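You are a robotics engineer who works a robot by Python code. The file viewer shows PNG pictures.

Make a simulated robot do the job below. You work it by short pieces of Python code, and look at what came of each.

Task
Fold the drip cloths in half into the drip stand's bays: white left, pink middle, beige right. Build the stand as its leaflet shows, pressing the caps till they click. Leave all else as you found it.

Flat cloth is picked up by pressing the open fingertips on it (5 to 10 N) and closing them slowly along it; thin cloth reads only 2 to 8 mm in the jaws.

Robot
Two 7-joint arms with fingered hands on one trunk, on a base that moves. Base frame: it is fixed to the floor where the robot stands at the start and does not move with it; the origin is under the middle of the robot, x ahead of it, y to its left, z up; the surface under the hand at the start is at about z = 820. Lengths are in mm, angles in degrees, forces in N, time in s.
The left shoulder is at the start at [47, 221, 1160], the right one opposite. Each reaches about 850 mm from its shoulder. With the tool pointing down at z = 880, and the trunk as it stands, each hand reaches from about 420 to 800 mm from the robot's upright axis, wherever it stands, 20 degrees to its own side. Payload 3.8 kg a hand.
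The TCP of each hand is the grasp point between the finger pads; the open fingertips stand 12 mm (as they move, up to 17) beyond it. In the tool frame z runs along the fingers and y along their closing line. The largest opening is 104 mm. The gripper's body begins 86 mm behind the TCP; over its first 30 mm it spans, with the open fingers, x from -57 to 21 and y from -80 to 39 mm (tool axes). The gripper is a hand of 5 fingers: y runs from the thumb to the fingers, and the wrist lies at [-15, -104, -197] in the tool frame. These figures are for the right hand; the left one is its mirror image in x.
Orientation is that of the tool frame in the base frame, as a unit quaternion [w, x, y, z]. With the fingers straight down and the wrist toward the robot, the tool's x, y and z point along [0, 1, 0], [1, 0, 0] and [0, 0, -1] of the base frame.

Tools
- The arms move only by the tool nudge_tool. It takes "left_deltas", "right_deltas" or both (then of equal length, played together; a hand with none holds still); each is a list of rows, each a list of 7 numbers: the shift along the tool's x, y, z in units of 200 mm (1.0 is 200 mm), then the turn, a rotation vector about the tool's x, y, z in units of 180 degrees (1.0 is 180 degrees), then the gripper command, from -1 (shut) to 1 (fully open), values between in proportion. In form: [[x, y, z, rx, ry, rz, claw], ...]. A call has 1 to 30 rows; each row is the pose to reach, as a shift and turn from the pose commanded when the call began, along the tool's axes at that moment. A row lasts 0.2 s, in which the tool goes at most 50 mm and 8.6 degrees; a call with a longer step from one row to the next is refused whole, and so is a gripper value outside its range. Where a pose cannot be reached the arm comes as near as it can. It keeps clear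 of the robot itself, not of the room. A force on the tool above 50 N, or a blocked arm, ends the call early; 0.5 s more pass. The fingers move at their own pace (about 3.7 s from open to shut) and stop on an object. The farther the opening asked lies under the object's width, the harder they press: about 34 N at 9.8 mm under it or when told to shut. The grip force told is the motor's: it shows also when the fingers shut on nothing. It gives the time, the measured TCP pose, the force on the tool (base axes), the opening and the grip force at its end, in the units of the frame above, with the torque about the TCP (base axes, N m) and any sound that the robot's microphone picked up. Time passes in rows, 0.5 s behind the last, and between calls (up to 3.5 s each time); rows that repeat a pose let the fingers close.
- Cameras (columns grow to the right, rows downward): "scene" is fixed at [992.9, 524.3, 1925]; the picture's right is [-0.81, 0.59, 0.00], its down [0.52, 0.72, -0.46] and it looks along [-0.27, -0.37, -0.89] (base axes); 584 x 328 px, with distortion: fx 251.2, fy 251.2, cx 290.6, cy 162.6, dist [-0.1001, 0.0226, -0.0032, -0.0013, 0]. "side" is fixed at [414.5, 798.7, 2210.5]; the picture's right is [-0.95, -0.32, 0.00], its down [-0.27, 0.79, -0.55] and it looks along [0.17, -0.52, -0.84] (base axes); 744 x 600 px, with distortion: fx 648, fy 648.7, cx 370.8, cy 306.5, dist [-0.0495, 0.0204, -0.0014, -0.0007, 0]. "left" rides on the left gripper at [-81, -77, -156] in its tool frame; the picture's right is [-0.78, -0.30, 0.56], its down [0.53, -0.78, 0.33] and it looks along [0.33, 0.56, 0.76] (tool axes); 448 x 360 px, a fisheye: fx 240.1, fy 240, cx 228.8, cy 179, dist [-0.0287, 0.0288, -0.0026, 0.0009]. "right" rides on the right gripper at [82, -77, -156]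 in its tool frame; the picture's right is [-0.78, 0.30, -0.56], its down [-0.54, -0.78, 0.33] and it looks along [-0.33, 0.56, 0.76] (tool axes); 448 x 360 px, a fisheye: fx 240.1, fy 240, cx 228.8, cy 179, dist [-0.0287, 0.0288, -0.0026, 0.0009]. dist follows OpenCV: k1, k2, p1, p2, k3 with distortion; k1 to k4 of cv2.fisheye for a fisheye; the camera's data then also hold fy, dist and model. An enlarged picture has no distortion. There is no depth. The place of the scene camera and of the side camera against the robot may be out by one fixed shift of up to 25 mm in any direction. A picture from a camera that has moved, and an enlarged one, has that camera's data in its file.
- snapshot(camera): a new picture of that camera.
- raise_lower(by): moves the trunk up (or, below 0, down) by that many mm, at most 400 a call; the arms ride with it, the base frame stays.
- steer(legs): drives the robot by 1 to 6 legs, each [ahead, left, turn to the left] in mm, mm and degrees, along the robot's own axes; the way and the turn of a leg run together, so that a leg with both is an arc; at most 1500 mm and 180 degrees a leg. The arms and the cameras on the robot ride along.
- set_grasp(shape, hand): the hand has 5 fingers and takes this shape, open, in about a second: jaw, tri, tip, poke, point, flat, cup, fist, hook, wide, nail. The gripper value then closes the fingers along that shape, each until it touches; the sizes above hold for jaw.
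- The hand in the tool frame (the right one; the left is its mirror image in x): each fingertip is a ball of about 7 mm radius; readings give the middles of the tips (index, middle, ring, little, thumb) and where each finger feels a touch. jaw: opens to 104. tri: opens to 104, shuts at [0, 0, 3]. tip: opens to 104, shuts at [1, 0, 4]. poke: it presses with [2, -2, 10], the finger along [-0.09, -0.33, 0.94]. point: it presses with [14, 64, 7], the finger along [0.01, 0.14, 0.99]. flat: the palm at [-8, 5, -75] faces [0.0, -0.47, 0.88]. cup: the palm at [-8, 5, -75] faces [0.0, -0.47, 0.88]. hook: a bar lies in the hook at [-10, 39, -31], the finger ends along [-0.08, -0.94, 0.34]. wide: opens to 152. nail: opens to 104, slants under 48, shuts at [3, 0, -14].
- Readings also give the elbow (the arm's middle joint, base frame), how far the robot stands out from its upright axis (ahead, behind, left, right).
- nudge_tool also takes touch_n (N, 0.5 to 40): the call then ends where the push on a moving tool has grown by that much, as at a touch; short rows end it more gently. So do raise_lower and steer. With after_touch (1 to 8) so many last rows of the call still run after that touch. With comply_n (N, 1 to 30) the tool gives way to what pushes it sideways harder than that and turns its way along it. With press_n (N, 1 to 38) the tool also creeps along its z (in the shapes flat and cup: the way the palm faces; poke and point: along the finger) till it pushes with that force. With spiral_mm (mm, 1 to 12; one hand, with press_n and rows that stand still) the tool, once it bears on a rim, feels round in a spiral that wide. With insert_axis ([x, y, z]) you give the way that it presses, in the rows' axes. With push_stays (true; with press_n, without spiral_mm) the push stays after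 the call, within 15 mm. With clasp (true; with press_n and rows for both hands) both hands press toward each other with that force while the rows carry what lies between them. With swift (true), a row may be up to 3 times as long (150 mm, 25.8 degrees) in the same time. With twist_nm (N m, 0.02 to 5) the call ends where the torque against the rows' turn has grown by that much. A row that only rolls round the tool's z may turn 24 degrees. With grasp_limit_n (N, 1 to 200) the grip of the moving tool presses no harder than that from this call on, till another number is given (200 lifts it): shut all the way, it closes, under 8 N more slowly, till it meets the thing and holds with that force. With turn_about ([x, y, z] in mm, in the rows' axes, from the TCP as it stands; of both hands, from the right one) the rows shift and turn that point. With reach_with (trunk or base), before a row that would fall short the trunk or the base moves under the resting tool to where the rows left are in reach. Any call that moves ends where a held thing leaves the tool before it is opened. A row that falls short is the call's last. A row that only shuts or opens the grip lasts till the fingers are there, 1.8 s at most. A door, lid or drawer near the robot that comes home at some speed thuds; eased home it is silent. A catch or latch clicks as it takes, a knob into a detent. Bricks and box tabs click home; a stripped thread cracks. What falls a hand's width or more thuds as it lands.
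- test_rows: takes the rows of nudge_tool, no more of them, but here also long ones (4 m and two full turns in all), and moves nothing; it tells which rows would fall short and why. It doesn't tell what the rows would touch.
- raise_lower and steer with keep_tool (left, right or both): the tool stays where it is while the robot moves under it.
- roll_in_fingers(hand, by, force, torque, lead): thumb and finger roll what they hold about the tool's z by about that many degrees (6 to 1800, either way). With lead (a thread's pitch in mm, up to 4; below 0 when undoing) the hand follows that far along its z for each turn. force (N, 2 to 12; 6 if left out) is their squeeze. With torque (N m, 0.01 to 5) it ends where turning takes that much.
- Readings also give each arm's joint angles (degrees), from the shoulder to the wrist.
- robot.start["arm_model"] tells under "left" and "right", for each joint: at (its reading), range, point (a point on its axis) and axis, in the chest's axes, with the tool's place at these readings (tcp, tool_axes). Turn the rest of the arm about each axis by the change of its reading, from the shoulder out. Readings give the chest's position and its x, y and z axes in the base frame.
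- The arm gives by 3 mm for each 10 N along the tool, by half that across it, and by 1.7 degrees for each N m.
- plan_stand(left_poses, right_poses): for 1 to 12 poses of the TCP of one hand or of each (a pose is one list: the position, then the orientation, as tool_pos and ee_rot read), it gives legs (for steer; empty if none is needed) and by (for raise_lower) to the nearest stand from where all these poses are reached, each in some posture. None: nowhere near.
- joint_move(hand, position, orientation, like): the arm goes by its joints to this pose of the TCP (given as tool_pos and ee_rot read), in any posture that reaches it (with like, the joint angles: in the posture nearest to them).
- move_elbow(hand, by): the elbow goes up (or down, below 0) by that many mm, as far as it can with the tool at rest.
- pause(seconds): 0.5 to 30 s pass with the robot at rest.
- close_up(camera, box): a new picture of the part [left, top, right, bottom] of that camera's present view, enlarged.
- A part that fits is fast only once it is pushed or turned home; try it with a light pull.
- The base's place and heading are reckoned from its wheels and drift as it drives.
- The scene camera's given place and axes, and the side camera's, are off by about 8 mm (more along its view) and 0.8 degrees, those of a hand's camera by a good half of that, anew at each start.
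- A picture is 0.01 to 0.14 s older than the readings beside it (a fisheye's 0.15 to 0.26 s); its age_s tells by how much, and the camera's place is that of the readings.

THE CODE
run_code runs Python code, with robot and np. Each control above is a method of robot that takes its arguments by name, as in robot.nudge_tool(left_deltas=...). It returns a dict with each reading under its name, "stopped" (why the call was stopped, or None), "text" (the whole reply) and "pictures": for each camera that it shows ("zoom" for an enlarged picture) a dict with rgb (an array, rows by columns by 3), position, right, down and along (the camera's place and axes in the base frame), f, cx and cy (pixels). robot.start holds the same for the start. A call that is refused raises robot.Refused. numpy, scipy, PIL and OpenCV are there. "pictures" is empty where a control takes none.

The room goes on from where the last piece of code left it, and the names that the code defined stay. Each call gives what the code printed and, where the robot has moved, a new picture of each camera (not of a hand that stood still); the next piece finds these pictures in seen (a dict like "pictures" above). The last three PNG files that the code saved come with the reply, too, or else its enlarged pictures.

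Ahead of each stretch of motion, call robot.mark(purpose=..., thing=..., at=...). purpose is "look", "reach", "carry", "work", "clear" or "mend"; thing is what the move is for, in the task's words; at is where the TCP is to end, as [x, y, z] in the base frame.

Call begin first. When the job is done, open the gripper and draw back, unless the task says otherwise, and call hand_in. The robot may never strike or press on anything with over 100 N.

Request:
begin()

```text
The code runs in /workdir/runs/start0.
time: 0.0
left_tool_pos: [489.6, -75.9, 981.3]
left_ee_rot: [0.0, 0.708, 0.706, -0.001]
left_ft_force: [0.0, 0.0, 0.0]
left_wrist_torque: [0.0, 0.0, 0.0]
left_grip_width: 103.7
left_gripper_force: 0.1
left_shape: jaw
left_fingertips: [[-6.2, 58.1, 3.0], [11.1, 58.3, 3.8], [27.7, 60.4, -0.3], [42.9, 57.3, -19.3], [-0.3, -59.5, 1.7]]
left_joint angles: [64.5, 3.1, -55.9, 101.0, 19.6, -109.0, 60.5]
left_elbow: [302.2, 212.1, 1015.1]
right_tool_pos: [390.8, -476.3, 937.4]
right_ee_rot: [-0.003, 0.709, 0.705, 0.0]
right_ft_force: [0.0, 0.0, 0.0]
right_wrist_torque: [0.0, 0.0, 0.0]
right_grip_width: 103.7
right_gripper_force: 0.1
right_shape: jaw
right_fingertips: [[6.4, 58.5, 3.4], [-11.1, 59.1, 4.3], [-28.3, 58.4, 0.0], [-42.9, 57.3, -17.9], [0.6, -59.4, 1.4]]
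right_joint angles: [0.8, 146.1, -42.6, 120.1, 51.5, 12.1, 77.8]
right_elbow: [94.1, -400.9, 1387.1]
trunk travel left (down, up): [-237.0, 220.0]
robot x, y, heading: [-0.7, 0.0, 0.2]
stands out: [570.0, 320.0, 290.0, 540.0]
chest position: [7.3, -0.1, 1164.5]
chest axes: [[0.9918, 0.0, -0.1275], [0.0, 1.0, 0.0001], [0.1275, -0.0001, 0.9918]]
at 0 s; pictures: scene, right, left, side
```

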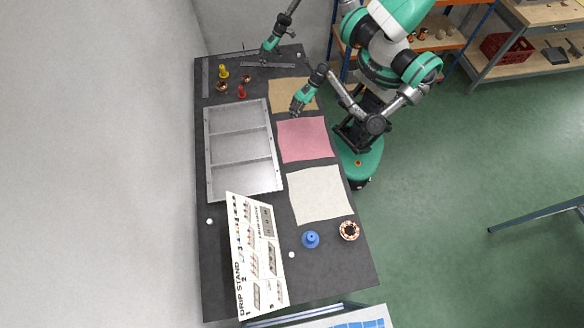

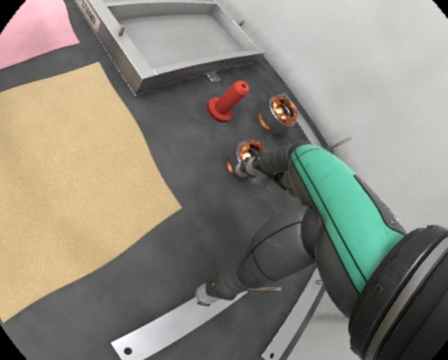

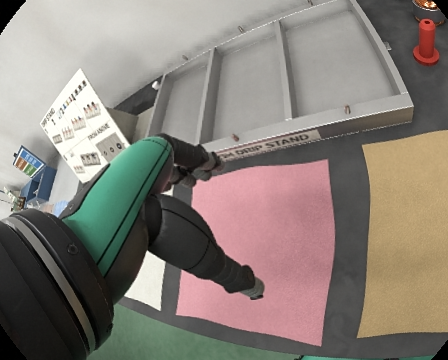

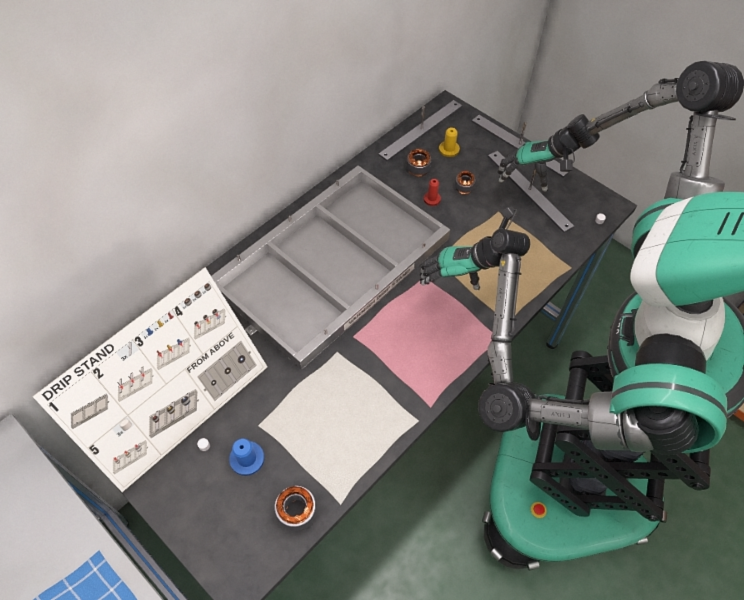

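```python
import cv2, os
from PIL import Image
print(robot.start.keys())
r=robot.close_up(camera="side", box=[20,260,280,500])
print(r['text'])
z=r['pictures']['zoom']
print({k:v for k,v in z.items() if k!='rgb'}, z['rgb'].shape)
r=robot.close_up(camera="scene", box=[200,185,320,325])
r=robot.close_up(camera="side", box=[370,80,620,260])
```

```text
dict_keys(['stopped', 'text', 'time', 'left_tool_pos', 'left_ee_rot', 'left_ft_force', 'left_wrist_torque', 'left_grip_width', 'left_gripper_force', 'left_shape', 'left_fingertips', 'left_joint angles', 'left_elbow', 'right_tool_pos', 'right_ee_rot', 'right_ft_force', 'right_wrist_torque', 'right_grip_width', 'right_gripper_force', 'right_shape', 'right_fingertips', 'right_joint angles', 'right_elbow', 'trunk travel left (down, up)', 'robot x, y, heading', 'stands out', 'chest position', 'chest axes', 'pictures', 'arm_model'])
2.48 times; it has an f, cx and cy of its own
{'position': array([ 414.5,  798.7, 2210.5]), 'right': array([-0.9477, -0.3192,  0.    ]), 'down': array([-0.2676,  0.7945, -0.5452]), 'along': array([ 0.174 , -0.5167, -0.8383]), 'f': 1603.8, 'cx': 925.5, 'cy': 115.5, 'age_s': 0.042} (603, 744, 3)
at 0 s; pictures: 002_zoom.png, 003_zoom.png, 004_zoom.png
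```

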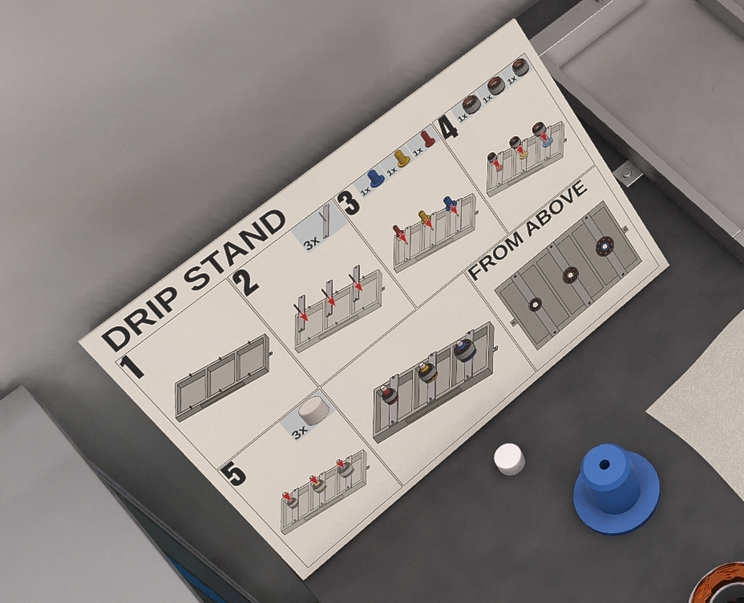

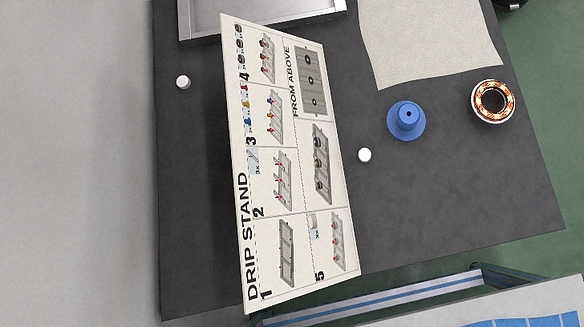

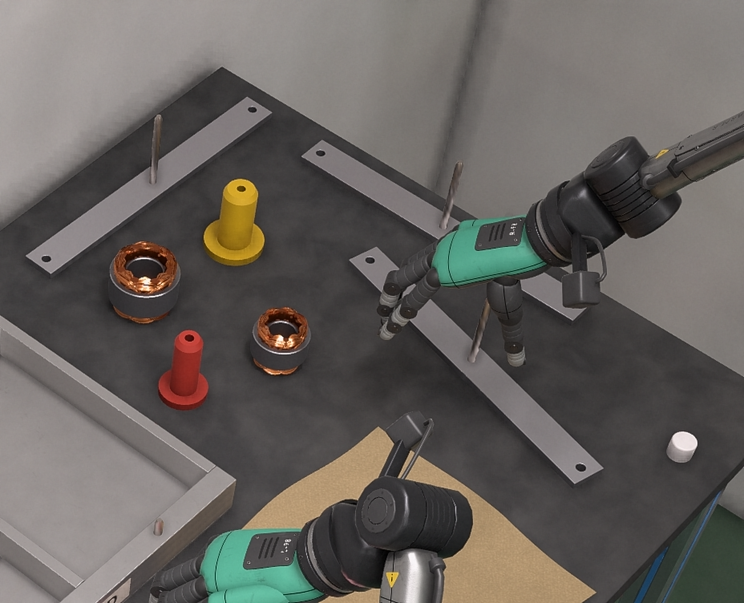

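```python
r=robot.close_up(camera="side", box=[170,320,275,420])
r=robot.close_up(camera="side", box=[135,270,245,370])
r=robot.close_up(camera="side", box=[90,340,210,480])
```

```text
at 0 s; pictures: 005_zoom.png, 006_zoom.png, 007_zoom.png
```

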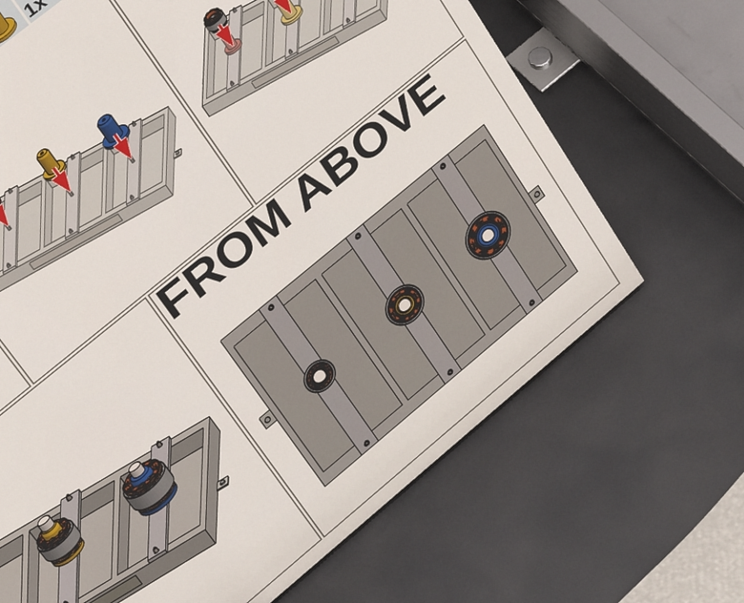

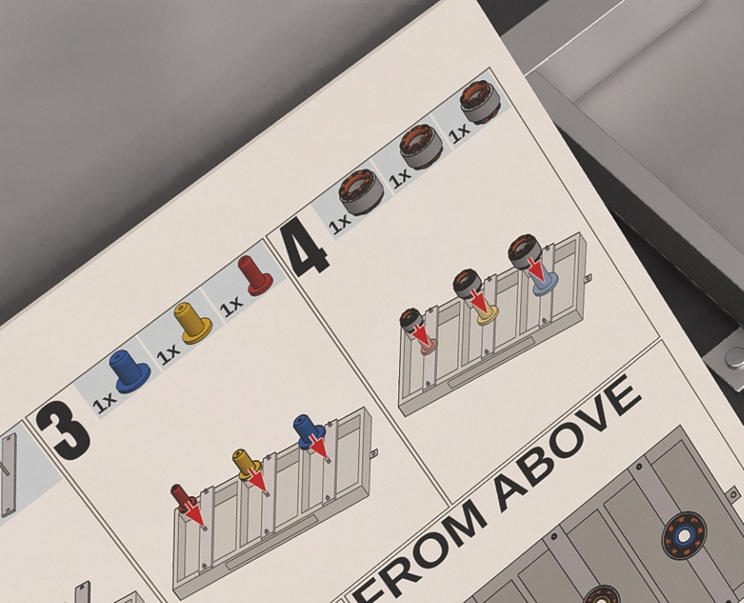

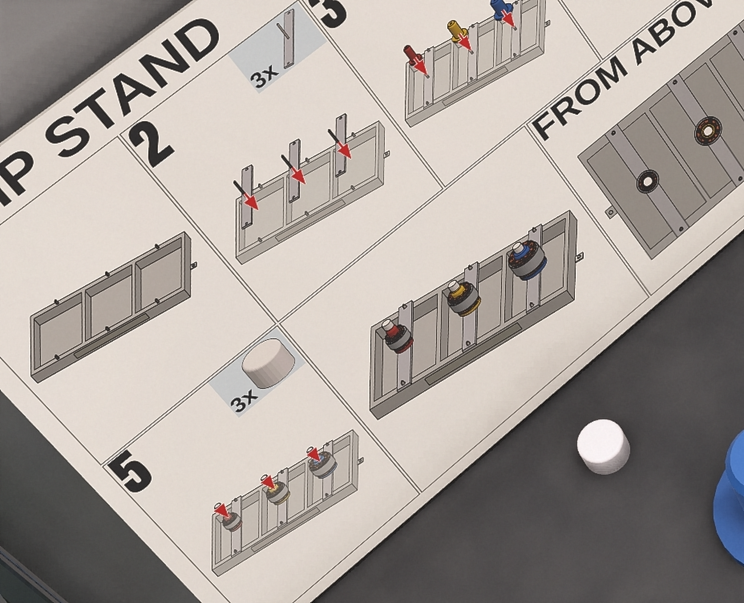

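```python
import json
for k,p in robot.start['pictures'].items():
    print(k,{a:b for a,b in p.items() if a!='rgb'})
print(json.dumps(robot.start['arm_model'],default=lambda o:o.tolist()))
Z={}
Z['s_tray']=robot.close_up(camera="side", box=[205,155,465,375])['pictures']['zoom']
Z['c_tray']=robot.close_up(camera="scene", box=[170,90,330,210])['pictures']['zoom']
Z['c_parts']=robot.close_up(camera="scene", box=[185,35,325,115])['pictures']['zoom']
```

```text
scene {'position': array([ 992.9,  524.3, 1925. ]), 'right': array([-0.8076,  0.5897,  0.    ]), 'down': array([ 0.5241,  0.7177, -0.4585]), 'along': array([-0.2704, -0.3703, -0.8887]), 'f': 251.2, 'cx': 290.6, 'cy': 162.6, 'fy': 251.2, 'dist': array([-0.1001,  0.0226, -0.0032, -0.0013,  0.    ]), 'model': 'radial', 'age_s': 0.021}
right {'position': array([ 314.4, -394.4, 1093.7]), 'right': array([ 0.2933, -0.7796,  0.5534]), 'down': array([-0.7817, -0.5288, -0.3307]), 'along': array([ 0.5505, -0.3356, -0.7644]), 'f': 240.1, 'cx': 228.8, 'cy': 179.0, 'fy': 240.0, 'dist': array([-0.0287,  0.0288, -0.0026,  0.0009]), 'model': 'fisheye', 'age_s': 0.18}
left {'position': array([ 412.7, -156.2, 1137.7]), 'right': array([-0.298 , -0.7772, -0.5542]), 'down': array([-0.7773,  0.5346, -0.3317]), 'along': array([ 0.5541,  0.3319, -0.7634]), 'f': 240.1, 'cx': 228.8, 'cy': 179.0, 'fy': 240.0, 'dist': array([-0.0287,  0.0288, -0.0026,  0.0009]), 'model': 'fisheye', 'age_s': 0.21}
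side {'position': array([ 414.5,  798.7, 2210.5]), 'right': array([-0.9477, -0.3192,  0.    ]), 'down': array([-0.2676,  0.7945, -0.5452]), 'along': array([ 0.174 , -0.5167, -0.8383]), 'f': 648.0, 'cx': 370.8, 'cy': 306.5, 'fy': 648.7, 'dist': array([-0.0495,  0.0204, -0.0014, -0.0007,  0.    ]), 'model': 'radial', 'age_s': 0.042}
{"left": {"at": [64.48, 3.07, -55.91, 100.96, 19.56, -109.03, 60.54], "range": [[-66.0, 170.0], [-23.0, 147.0], [-147.0, 147.0], [2.0, 144.0], [-164.0, 164.0], [-115.0, 115.0], [-172.0, 172.0]], "point": [[39.7, 152.2, 0.2], [39.7, 221.2, 0.2], [118.7, 225.9, -37.5], [311.2, 212.4, -111.0], [350.0, 123.0, -62.0], [373.4, -60.3, 62.9], [411.8, -60.4, 23.4]], "axis": [[0.0, -1.0, 0.0001], [0.4307, 0.0001, 0.9025], [-0.9012, -0.0535, 0.4301], [-0.3296, -0.5598, -0.7602], [-0.105, 0.822, -0.5598], [-0.6247, -0.4925, -0.606], [-0.6973, 0.0025, 0.7168]], "slides": [false, false, false, false, false, false, false], "tcp": [501.8, -75.9, -119.7], "tool_axes": [[0.0012, 1.0, -0.0023], [0.9921, -0.0009, 0.1255], [0.1255, -0.0024, -0.9921]]}, "right": {"at": [0.85, 146.1, -42.62, 120.12, 51.52, 12.08, 77.78], "range": [[-66.0, 170.0], [-23.0, 147.0], [-147.0, 147.0], [2.0, 144.0], [-164.0, 164.0], [-115.0, 115.0], [-172.0, 172.0]], "point": [[39.7, -151.9, 0.3], [39.7, -221.0, 0.3], [38.6, -269.8, 73.0], [58.0, -400.4, 231.8], [136.6, -444.7, 170.6], [281.1, -490.7, 7.0], [319.4, -490.9, -32.5]], "axis": [[0.0, -1.0, 0.0001], [-0.9999, 0.0, -0.015], [-0.0125, -0.5577, 0.8299], [0.6709, 0.6108, 0.4205], [0.6476, -0.2064, -0.7335], [0.7002, -0.2185, 0.6797], [0.6962, -0.0022, -0.7179]], "slides": [false, false, false, false, false, false, false], "tcp": [409.3, -476.0, -175.7], "tool_axes": [[0.0066, 1.0, 0.0033], [0.9923, -0.0069, 0.1239], [0.124, 0.0025,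 -0.9923]]}}
at 0 s; pictures: 008_zoom.png, 009_zoom.png, 010_zoom.png
```

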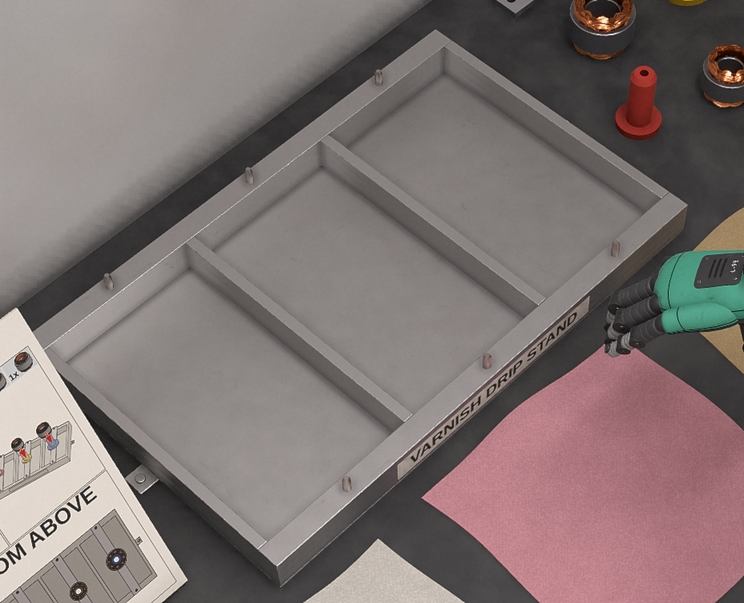

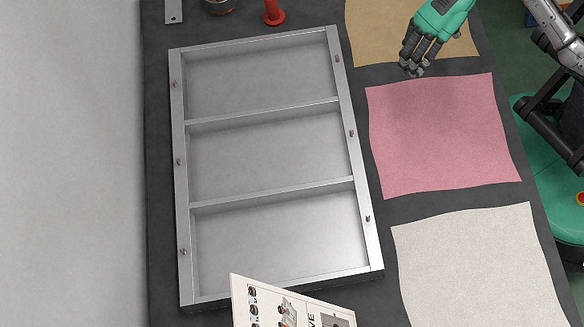

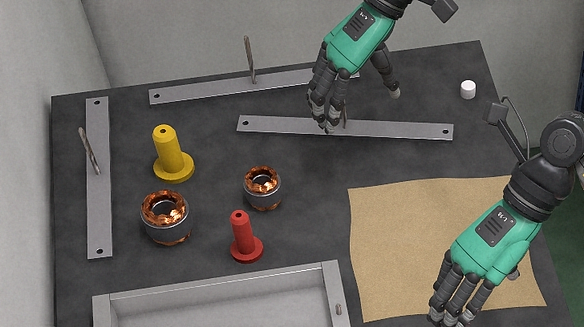

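```python
from scipy.spatial.transform import Rotation as Rot
from scipy.optimize import least_squares
def cam_axes(p): return np.array([p['right'],p['down'],p['along']],float)
def proj(p,X):
    X=np.atleast_2d(np.asarray(X,float)); c=(X-np.asarray(p['position']))@cam_axes(p).T
    m=p.get('model'); f=p['f']; fy=p.get('fy',f)
    if m=='fisheye':
        r=np.hypot(c[:,0],c[:,1]); th=np.arctan2(r,c[:,2]); k=p['dist']
        thd=th*(1+k[0]*th**2+k[1]*th**4+k[2]*th**6+k[3]*th**8); s=thd/np.maximum(r,1e-9)
        x=c[:,0]*s;y=c[:,1]*s
    else:
        x=c[:,0]/c[:,2];y=c[:,1]/c[:,2]
        if m=='radial':
            k1,k2,p1,p2,k3=p['dist'];r2=x*x+y*y;d=1+k1*r2+k2*r2**2+k3*r2**3
            x,y=x*d+2*p1*x*y+p2*(r2+2*x*x), y*d+p1*(r2+2*y*y)+2*p2*x*y
        x=np.where(c[:,2]>0,x,1e6)
    return np.stack([x*f+p['cx'],y*fy+p['cy']],1)
def ray(p,uv):
    uv=np.atleast_2d(np.asarray(uv,float)); m=p.get('model'); f=p['f']; fy=p.get('fy',f)
    K=np.array([[f,0,p['cx']],[0,fy,p['cy']],[0,0,1]])
    if m=='fisheye':
        x=(uv[:,0]-p['cx'])/f;y=(uv[:,1]-p['cy'])/fy;thd=np.hypot(x,y);th=thd.copy();k=p['dist']
        for _ in range(20): th=thd/(1+k[0]*th**2+k[1]*th**4+k[2]*th**6+k[3]*th**8)
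        s=np.sin(th)/np.maximum(thd,1e-9); c=np.stack([x*s,y*s,np.cos(th)],1)
    elif m=='radial':
        n=cv2.undistortPointsIter(uv.reshape(-1,1,2),K,np.asarray(p['dist'],float),None,None,(3,100,1e-10)).reshape(-1,2)
        c=np.c_[n,np.ones(len(n))]
    else:
        c=np.c_[(uv[:,0]-p['cx'])/f,(uv[:,1]-p['cy'])/fy,np.ones(len(uv))]
    d=c@cam_axes(p); return d/np.linalg.norm(d,axis=1)[:,None]
def onz(p,uv,z):
    d=ray(p,uv);o=np.asarray(p['position']); t=(z-o[2])/d[:,2]; return o+d*t[:,None]
def tri(obs):
    A=np.zeros((3,3));b=np.zeros(3)
    for p,uv in obs:
        d=ray(p,uv)[0];M=np.eye(3)-np.outer(d,d);A+=M;b+=M@np.asarray(p['position'])
    X=np.linalg.solve(A,b)
    res=[np.linalg.norm(np.cross(X-np.asarray(p['position']),ray(p,uv)[0])) for p,uv in obs]
    return X,res
def ortho(p,z,xr,yr,s=1.0,grid=50):
    # image: up = +x, left = +y
    xs=np.arange(xr[1],xr[0],-1/s);ys=np.arange(yr[1],yr[0],-1/s)
    Y,X=np.meshgrid(ys,xs);P=np.stack([X.ravel(),Y.ravel(),np.full(X.size,z)],1)
    uv=proj(p,P).astype(np.float32)
    im=cv2.remap(np.ascontiguousarray(p['rgb']),uv[:,0].reshape(X.shape),uv[:,1].reshape(X.shape),cv2.INTER_CUBIC)
    if grid:
        ov=im.copy()
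        for x in np.arange(np.ceil(xr[0]/grid)*grid,xr[1],grid):
            v=int(round((xr[1]-x)*s));cv2.line(ov,(0,v),(im.shape[1],v),(0,255,255),1)
        for y in np.arange(np.ceil(yr[0]/grid)*grid,yr[1],grid):
            u=int(round((yr[1]-y)*s));cv2.line(ov,(u,0),(u,im.shape[0]),(0,255,255),1)
        im=cv2.addWeighted(im,0.75,ov,0.25,0)
        for x in np.arange(np.ceil(xr[0]/grid)*grid,xr[1],grid):
            v=int(round((xr[1]-x)*s));cv2.putText(im,str(int(x)),(2,v-2),0,0.35,(255,255,0),1)
        for y in np.arange(np.ceil(yr[0]/grid)*grid,yr[1],grid):
            u=int(round((yr[1]-y)*s));cv2.putText(im,str(int(y)),(u+2,10),0,0.35,(255,255,0),1)
    return im
def save(name,im): Image.fromarray(np.ascontiguousarray(im)).save(name+'.png')
S0=robot.start['pictures']
save('o1',ortho(S0['side'],820,(200,1050),(-800,800),0.9,100))
save('o2',ortho(S0['scene'],820,(200,1050),(-800,800),0.9,100))
a=ortho(S0['left'],820,(200,1050),(-800,800),0.9,100);b=ortho(S0['right'],820,(200,1050),(-800,800),0.9,100)
w=int((800+330)*0.9);a[:,w:]=b[:,w:]
save('o3',a)
```

```text
at 0 s; pictures: o1.png, o2.png, o3.png
```

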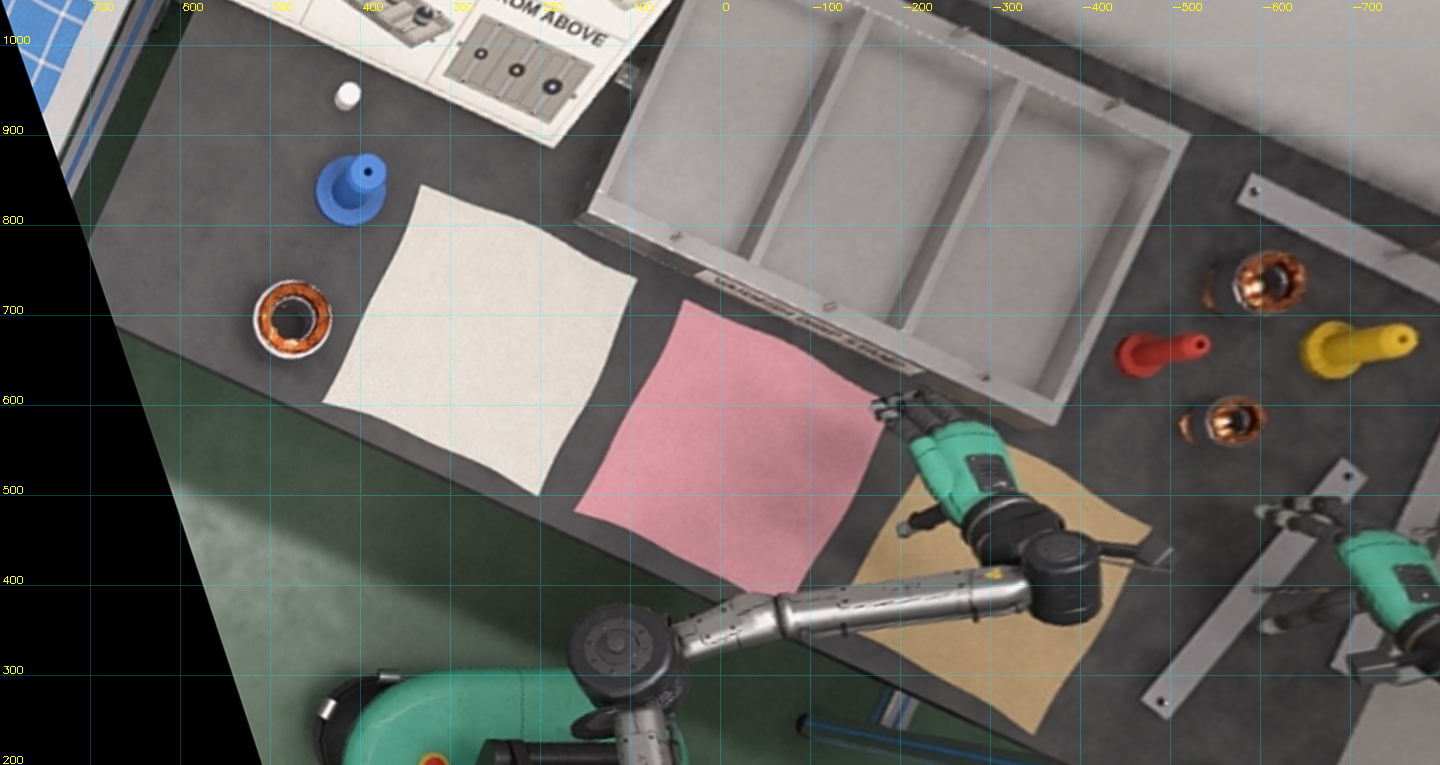

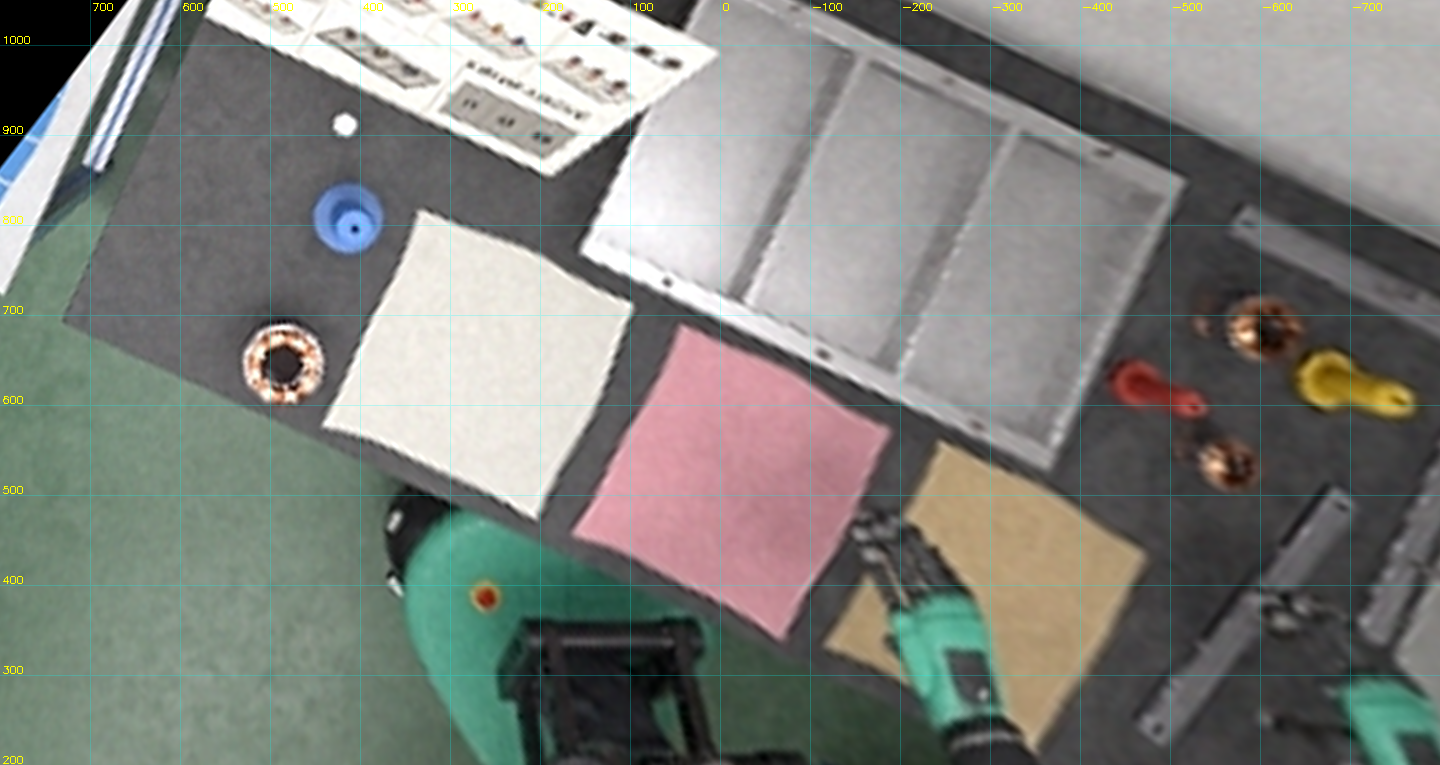

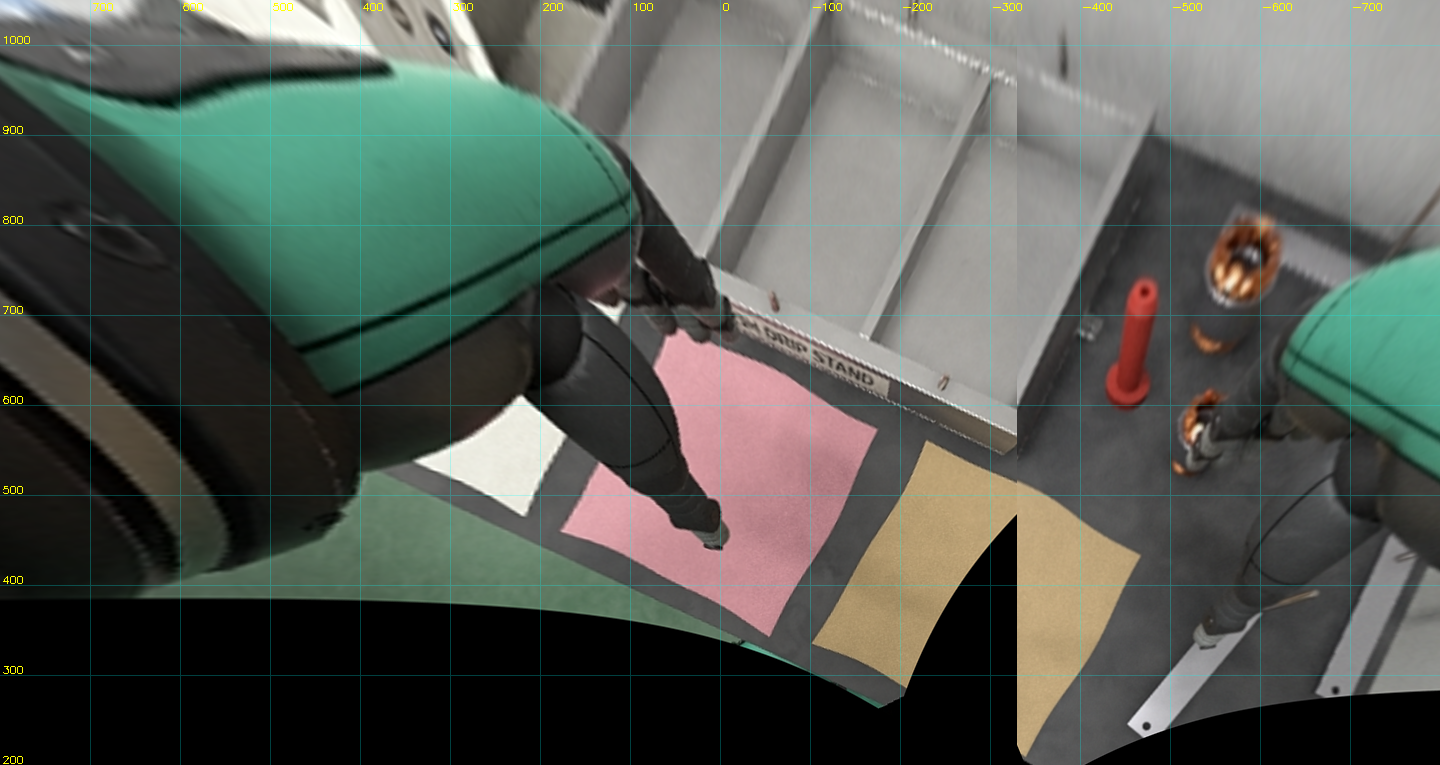

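```python
def zoom(cam,box): return robot.close_up(camera=cam,box=[int(round(b)) for b in box])['pictures']['zoom']
Z['l1']=zoom('left',[200,0,448,200])
Z['r1']=zoom('right',[70,0,330,210])
Z['r2']=zoom('right',[90,180,330,360])
for k in ['l1','r1','r2']: print({a:b for a,b in Z[k].items() if a!='rgb'},Z[k]['rgb'].shape)
print(onz(S0['scene'],[209,221],830))
```

```text
{'position': array([ 412.7, -156.2, 1137.7]), 'right': array([-0.298 , -0.7772, -0.5542]), 'down': array([-0.7773,  0.5346, -0.3317]), 'along': array([ 0.5541,  0.3319, -0.7634]), 'f': 195.2, 'cx': 29.3, 'cy': 418.3, 'age_s': 0.21} (448, 448, 3)
{'position': array([ 314.4, -394.4, 1093.7]), 'right': array([ 0.2933, -0.7796,  0.5534]), 'down': array([-0.7817, -0.5288, -0.3307]), 'along': array([ 0.5505, -0.3356, -0.7644]), 'f': 279.3, 'cx': 287.5, 'cy': 364.3, 'age_s': 0.18} (448, 448, 3)
{'position': array([ 314.4, -394.4, 1093.7]), 'right': array([ 0.2933, -0.7796,  0.5534]), 'down': array([-0.7817, -0.5288, -0.3307]), 'along': array([ 0.5505, -0.3356, -0.7644]), 'f': 312.2, 'cx': 267.6, 'cy': 48.5, 'age_s': 0.18} (448, 448, 3)
[[1125.05104166   90.7221496   830.        ]]
at 0 s; pictures: 011_zoom.png, 012_zoom.png, 013_zoom.png
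```

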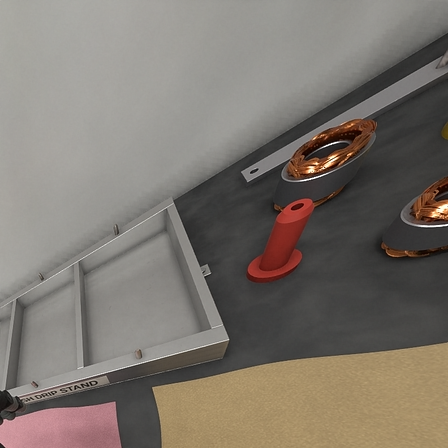

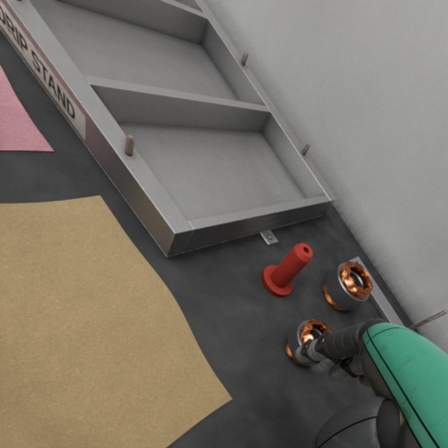

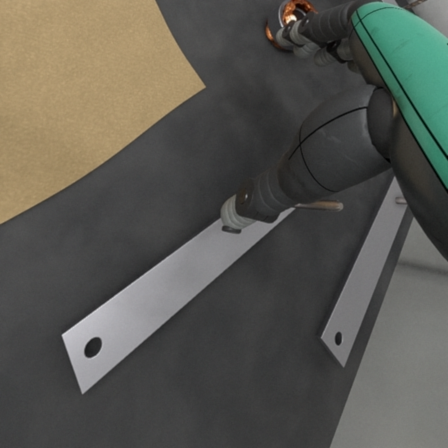

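```python
import time
def zoom_at(cam,X,half,ref=None):
    p=ref if ref is not None else S0[cam]
    uv=proj(p,X)[0]; H,W=p['rgb'].shape[:2]
    hx=half; hy=half*H/W
    l=np.clip(uv[0]-hx,0,W-2*hx); t=np.clip(uv[1]-hy,0,H-2*hy)
    return zoom(cam,[l,t,l+2*hx,t+2*hy])
def mosaic(cam,box,k=5):
    p=S0[cam];H,W=p['rgb'].shape[:2]; w=W/k;h=H/k; tiles=[]
    nx=int(np.ceil((box[2]-box[0])/(w*0.93)));ny=int(np.ceil((box[3]-box[1])/(h*0.93)))
    for y in np.linspace(box[1],box[3]-h,ny):
        for x in np.linspace(box[0],box[2]-w,nx):
            tiles.append(zoom(cam,[x,y,x+w,y+h]))
    f=p['f']*k
    c=np.array([[box[0],box[1]],[box[2],box[1]],[box[0],box[3]],[box[2],box[3]]],float)
    d=ray(p,c)@cam_axes(p).T; n=d[:,:2]/d[:,2:]
    cx=-n[:,0].min()*f;cy=-n[:,1].min()*f; Wm=int(n[:,0].max()*f+cx);Hm=int(n[:,1].max()*f+cy)
    im=np.zeros((Hm,Wm,3),np.uint8)
    for t in tiles:
        s=f/t['f']; M=np.array([[s,0,cx-s*t['cx']],[0,s,cy-s*t['cy']]])
        w_=cv2.warpAffine(t['rgb'],M,(Wm,Hm),flags=cv2.INTER_CUBIC); m=np.ones(t['rgb'].shape[:2],np.uint8);m[:2]=0;m[-2:]=0;m[:,:2]=0;m[:,-2:]=0
        m=cv2.warpAffine(m,M,(Wm,Hm),flags=cv2.INTER_NEAREST)>0
        im[m]=w_[m]
    return dict(position=tiles[0]['position'],right=tiles[0]['right'],down=tiles[0]['down'],along=tiles[0]['along'],f=f,cx=cx,cy=cy,rgb=im)
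t0=time.time()
MS=mosaic('side',[100,80,640,560],5)
MC=mosaic('scene',[185,30,390,325],6)
print(time.time()-t0,MS['rgb'].shape,MC['rgb'].shape)
save('ms',cv2.resize(MS['rgb'],None,fx=0.5,fy=0.5,interpolation=cv2.INTER_AREA));save('mc',MC['rgb'])
```

```text
50.44941449165344 (2432, 2742, 3) (1867, 1309, 3)
at 0 s; pictures: ms.png, mc.png
```

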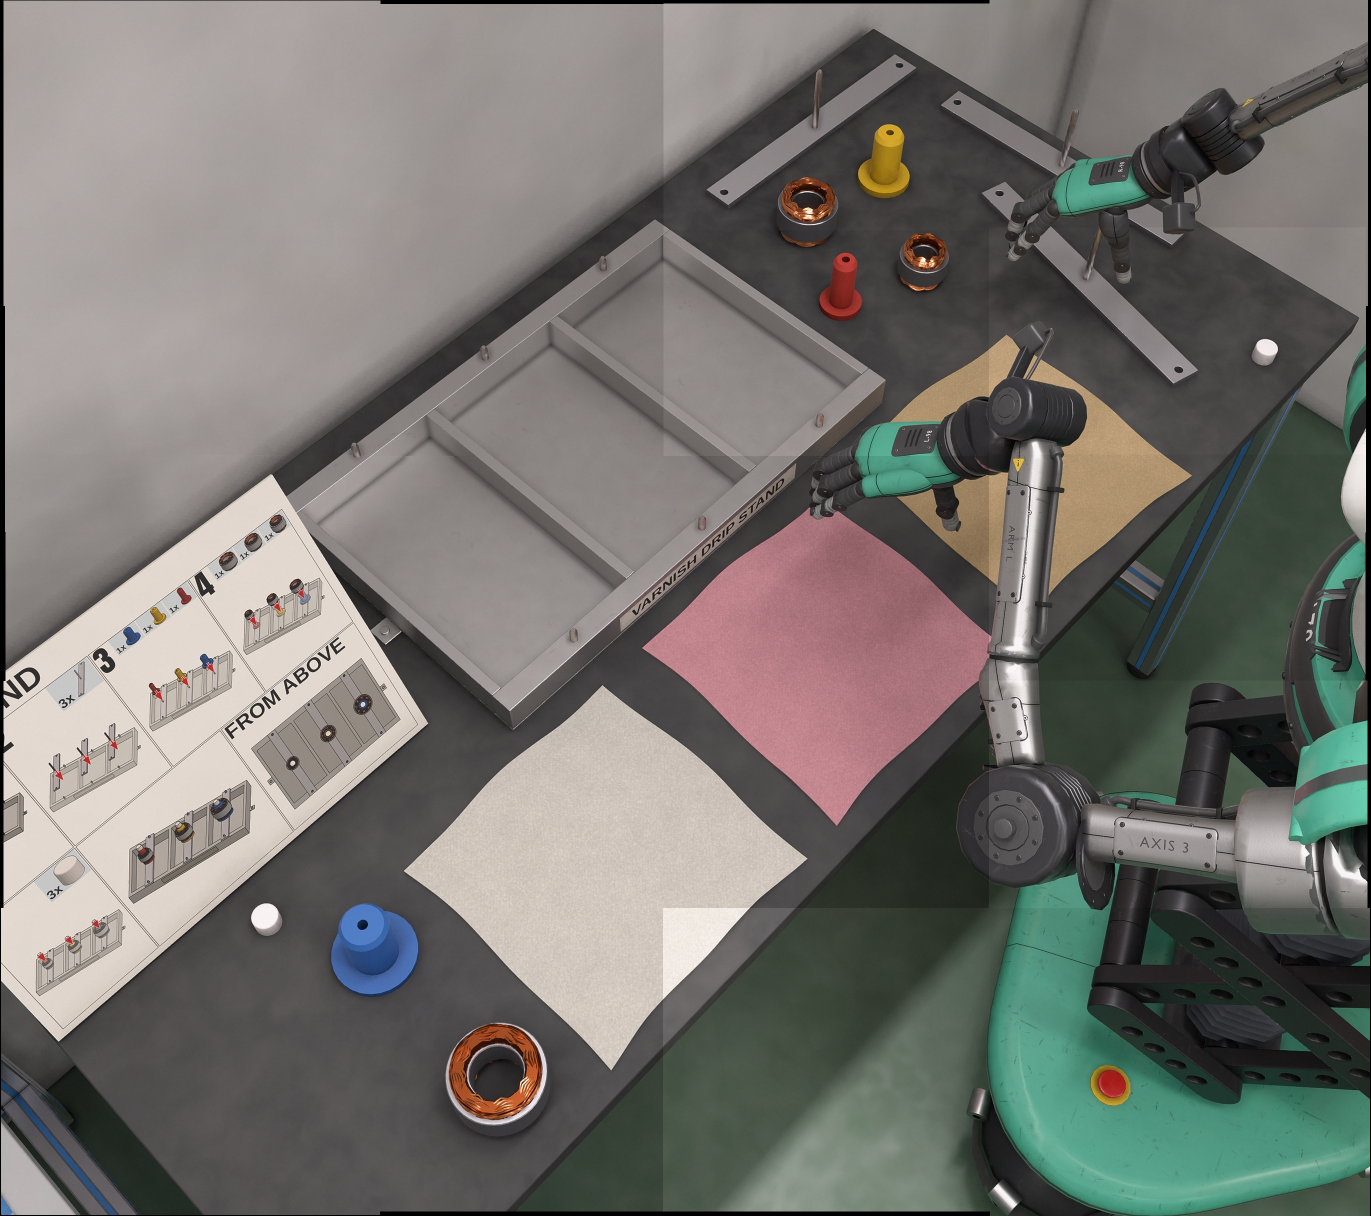

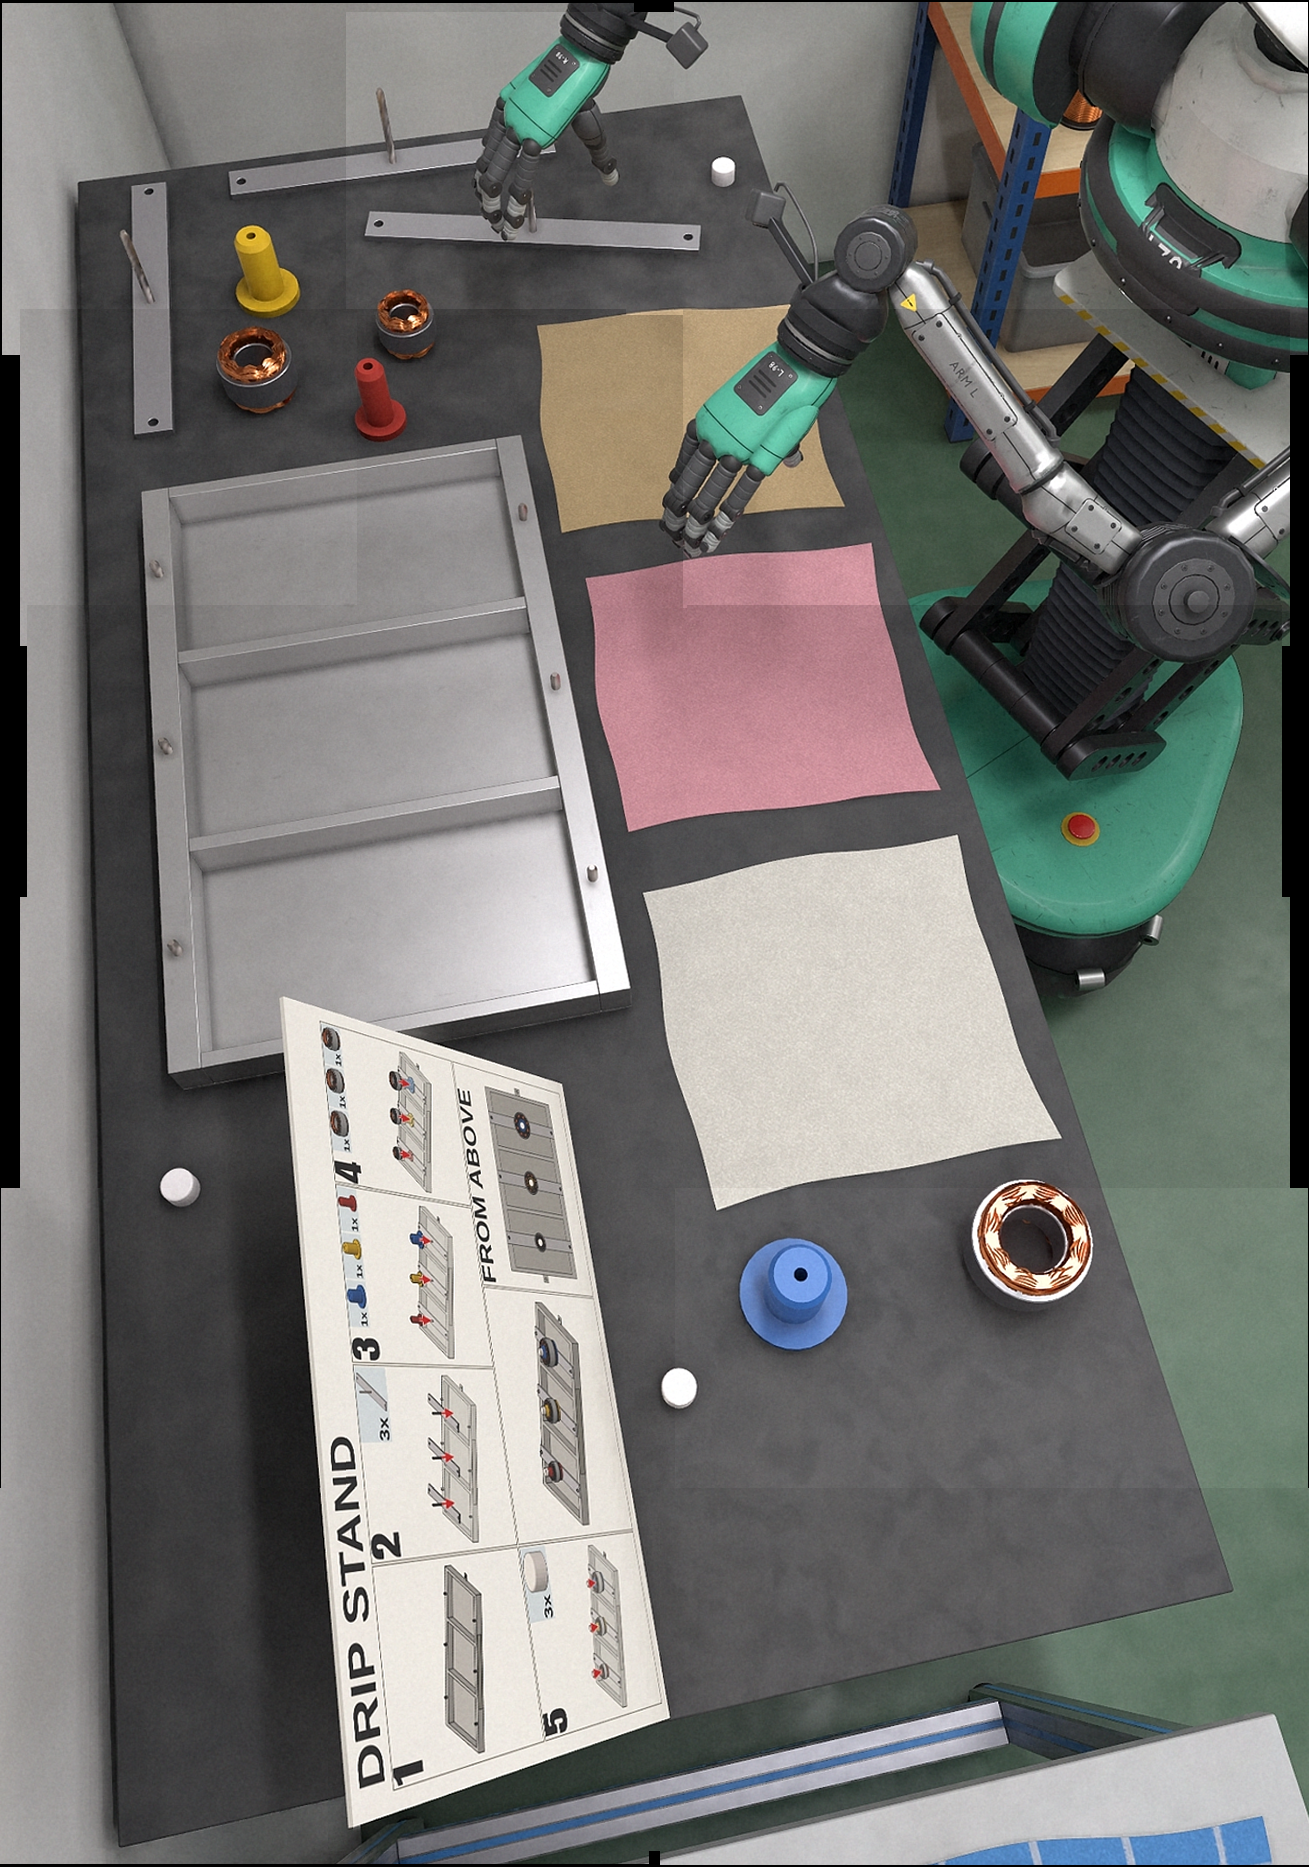

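```python
def crop(p,uv,r=20,k=5,mark=True):
    M=np.array([[k,0,r*k-k*uv[0]],[0,k,r*k-k*uv[1]]],float)
    im=cv2.warpAffine(p['rgb'],M,(2*r*k,2*r*k),flags=cv2.INTER_CUBIC)
    if mark:
        c=r*k
        for a,b in [((c-14,c),(c-5,c)),((c+5,c),(c+14,c)),((c,c-14),(c,c-5)),((c,c+5),(c,c+14))]: cv2.line(im,a,b,(0,255,0),1)
    return im
def montage(ims,labels=None,n=6):
    h=max(i.shape[0] for i in ims);w=max(i.shape[1] for i in ims);m=np.zeros((h*int(np.ceil(len(ims)/n)),w*min(n,len(ims)),3),np.uint8)
    for i,im in enumerate(ims):
        im=im.copy()
        if labels: cv2.putText(im,str(labels[i]),(3,13),0,0.45,(255,255,0),1)
        m[(i//n)*h:(i//n)*h+im.shape[0],(i%n)*w:(i%n)*w+im.shape[1]]=im
    return m
def hole(p,uv,r=12):
    uv=np.array(uv,float)
    for _ in range(2):
        u,v=int(round(uv[0])),int(round(uv[1]));g=p['rgb'][v-r:v+r+1,u-r:u+r+1].astype(float).max(2)
        lo=np.percentile(g[r-3:r+4,r-3:r+4],20);hi=np.percentile(g,75)
        w=np.clip((hi-g)/(hi-lo),0,1);m=(w>0.5).astype(np.uint8)
        n,lab=cv2.connectedComponents(m);ys,xs=np.nonzero(m);j=np.argmin((ys-r)**2+(xs-r)**2);m=lab==lab[ys[j],xs[j]]
        ys,xs=np.nonzero(m);uv=np.array([u-r+xs.mean(),v-r+ys.mean()])
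    return uv
def corner(p,uv,r=9):
    g=cv2.GaussianBlur(p['rgb'].astype(np.float32).mean(2),(0,0),0.8)
    c=np.array([[uv]],np.float32);cv2.cornerSubPix(g,c,(r,r),(1,1),(3,40,0.01));return c[0,0].astype(float)
Fs=dict(A1=(724,192),A2=(899,65),B1=(957,102),C1=(999,193),C2=(1178,370),hy=(890,133),hr=(845,259),hb=(362,925),
 wFL=(404,871),wFR=(603,686),wNR=(807,858),wNL=(611,1070),pFL=(643,648),pNL=(836,825),bFR=(1007,335),bNR=(1191,475),
 tFR=(873,30),yFR=(655,220),yNR=(885,383),lBR=(427,723),lTR=(273,475),lBL=(59,1040))
Fc=dict(A1=(153,422),A2=(149,191),B1=(241,181),C1=(378,223),C2=(688,237),hy=(251,236),hr=(369,366),hb=(800,1275),
 wFL=(716,1210),wFR=(643,892),wNR=(958,835),wNL=(1062,1137),pFL=(628,831),pNL=(941,789),pFR=(586,577),pNR=(871,543),bFR=(537,325),bFL=(561,532),bNL=(845,506),
 tFR=(78,182),yFR=(142,491),yNR=(521,435),lBR=(561,1083),lTR=(281,996),lBL=(669,1718))
ishole=lambda k:k[0] in 'ABCh'
OS={k:(hole(MS,np.array(v)*2+.5,14) if ishole(k) else corner(MS,np.array(v)*2+.5)) for k,v in Fs.items()}
OC={k:(hole(MC,v,9) if ishole(k) else corner(MC,v,6)) for k,v in Fc.items()}
save('a',montage([crop(MS,v,22,4) for v in OS.values()],list(OS),8))
save('b',montage([crop(MC,v,15,6) for v in OC.values()],list(OC),8))
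```

```text
at 0 s; pictures: a.png, b.png
```

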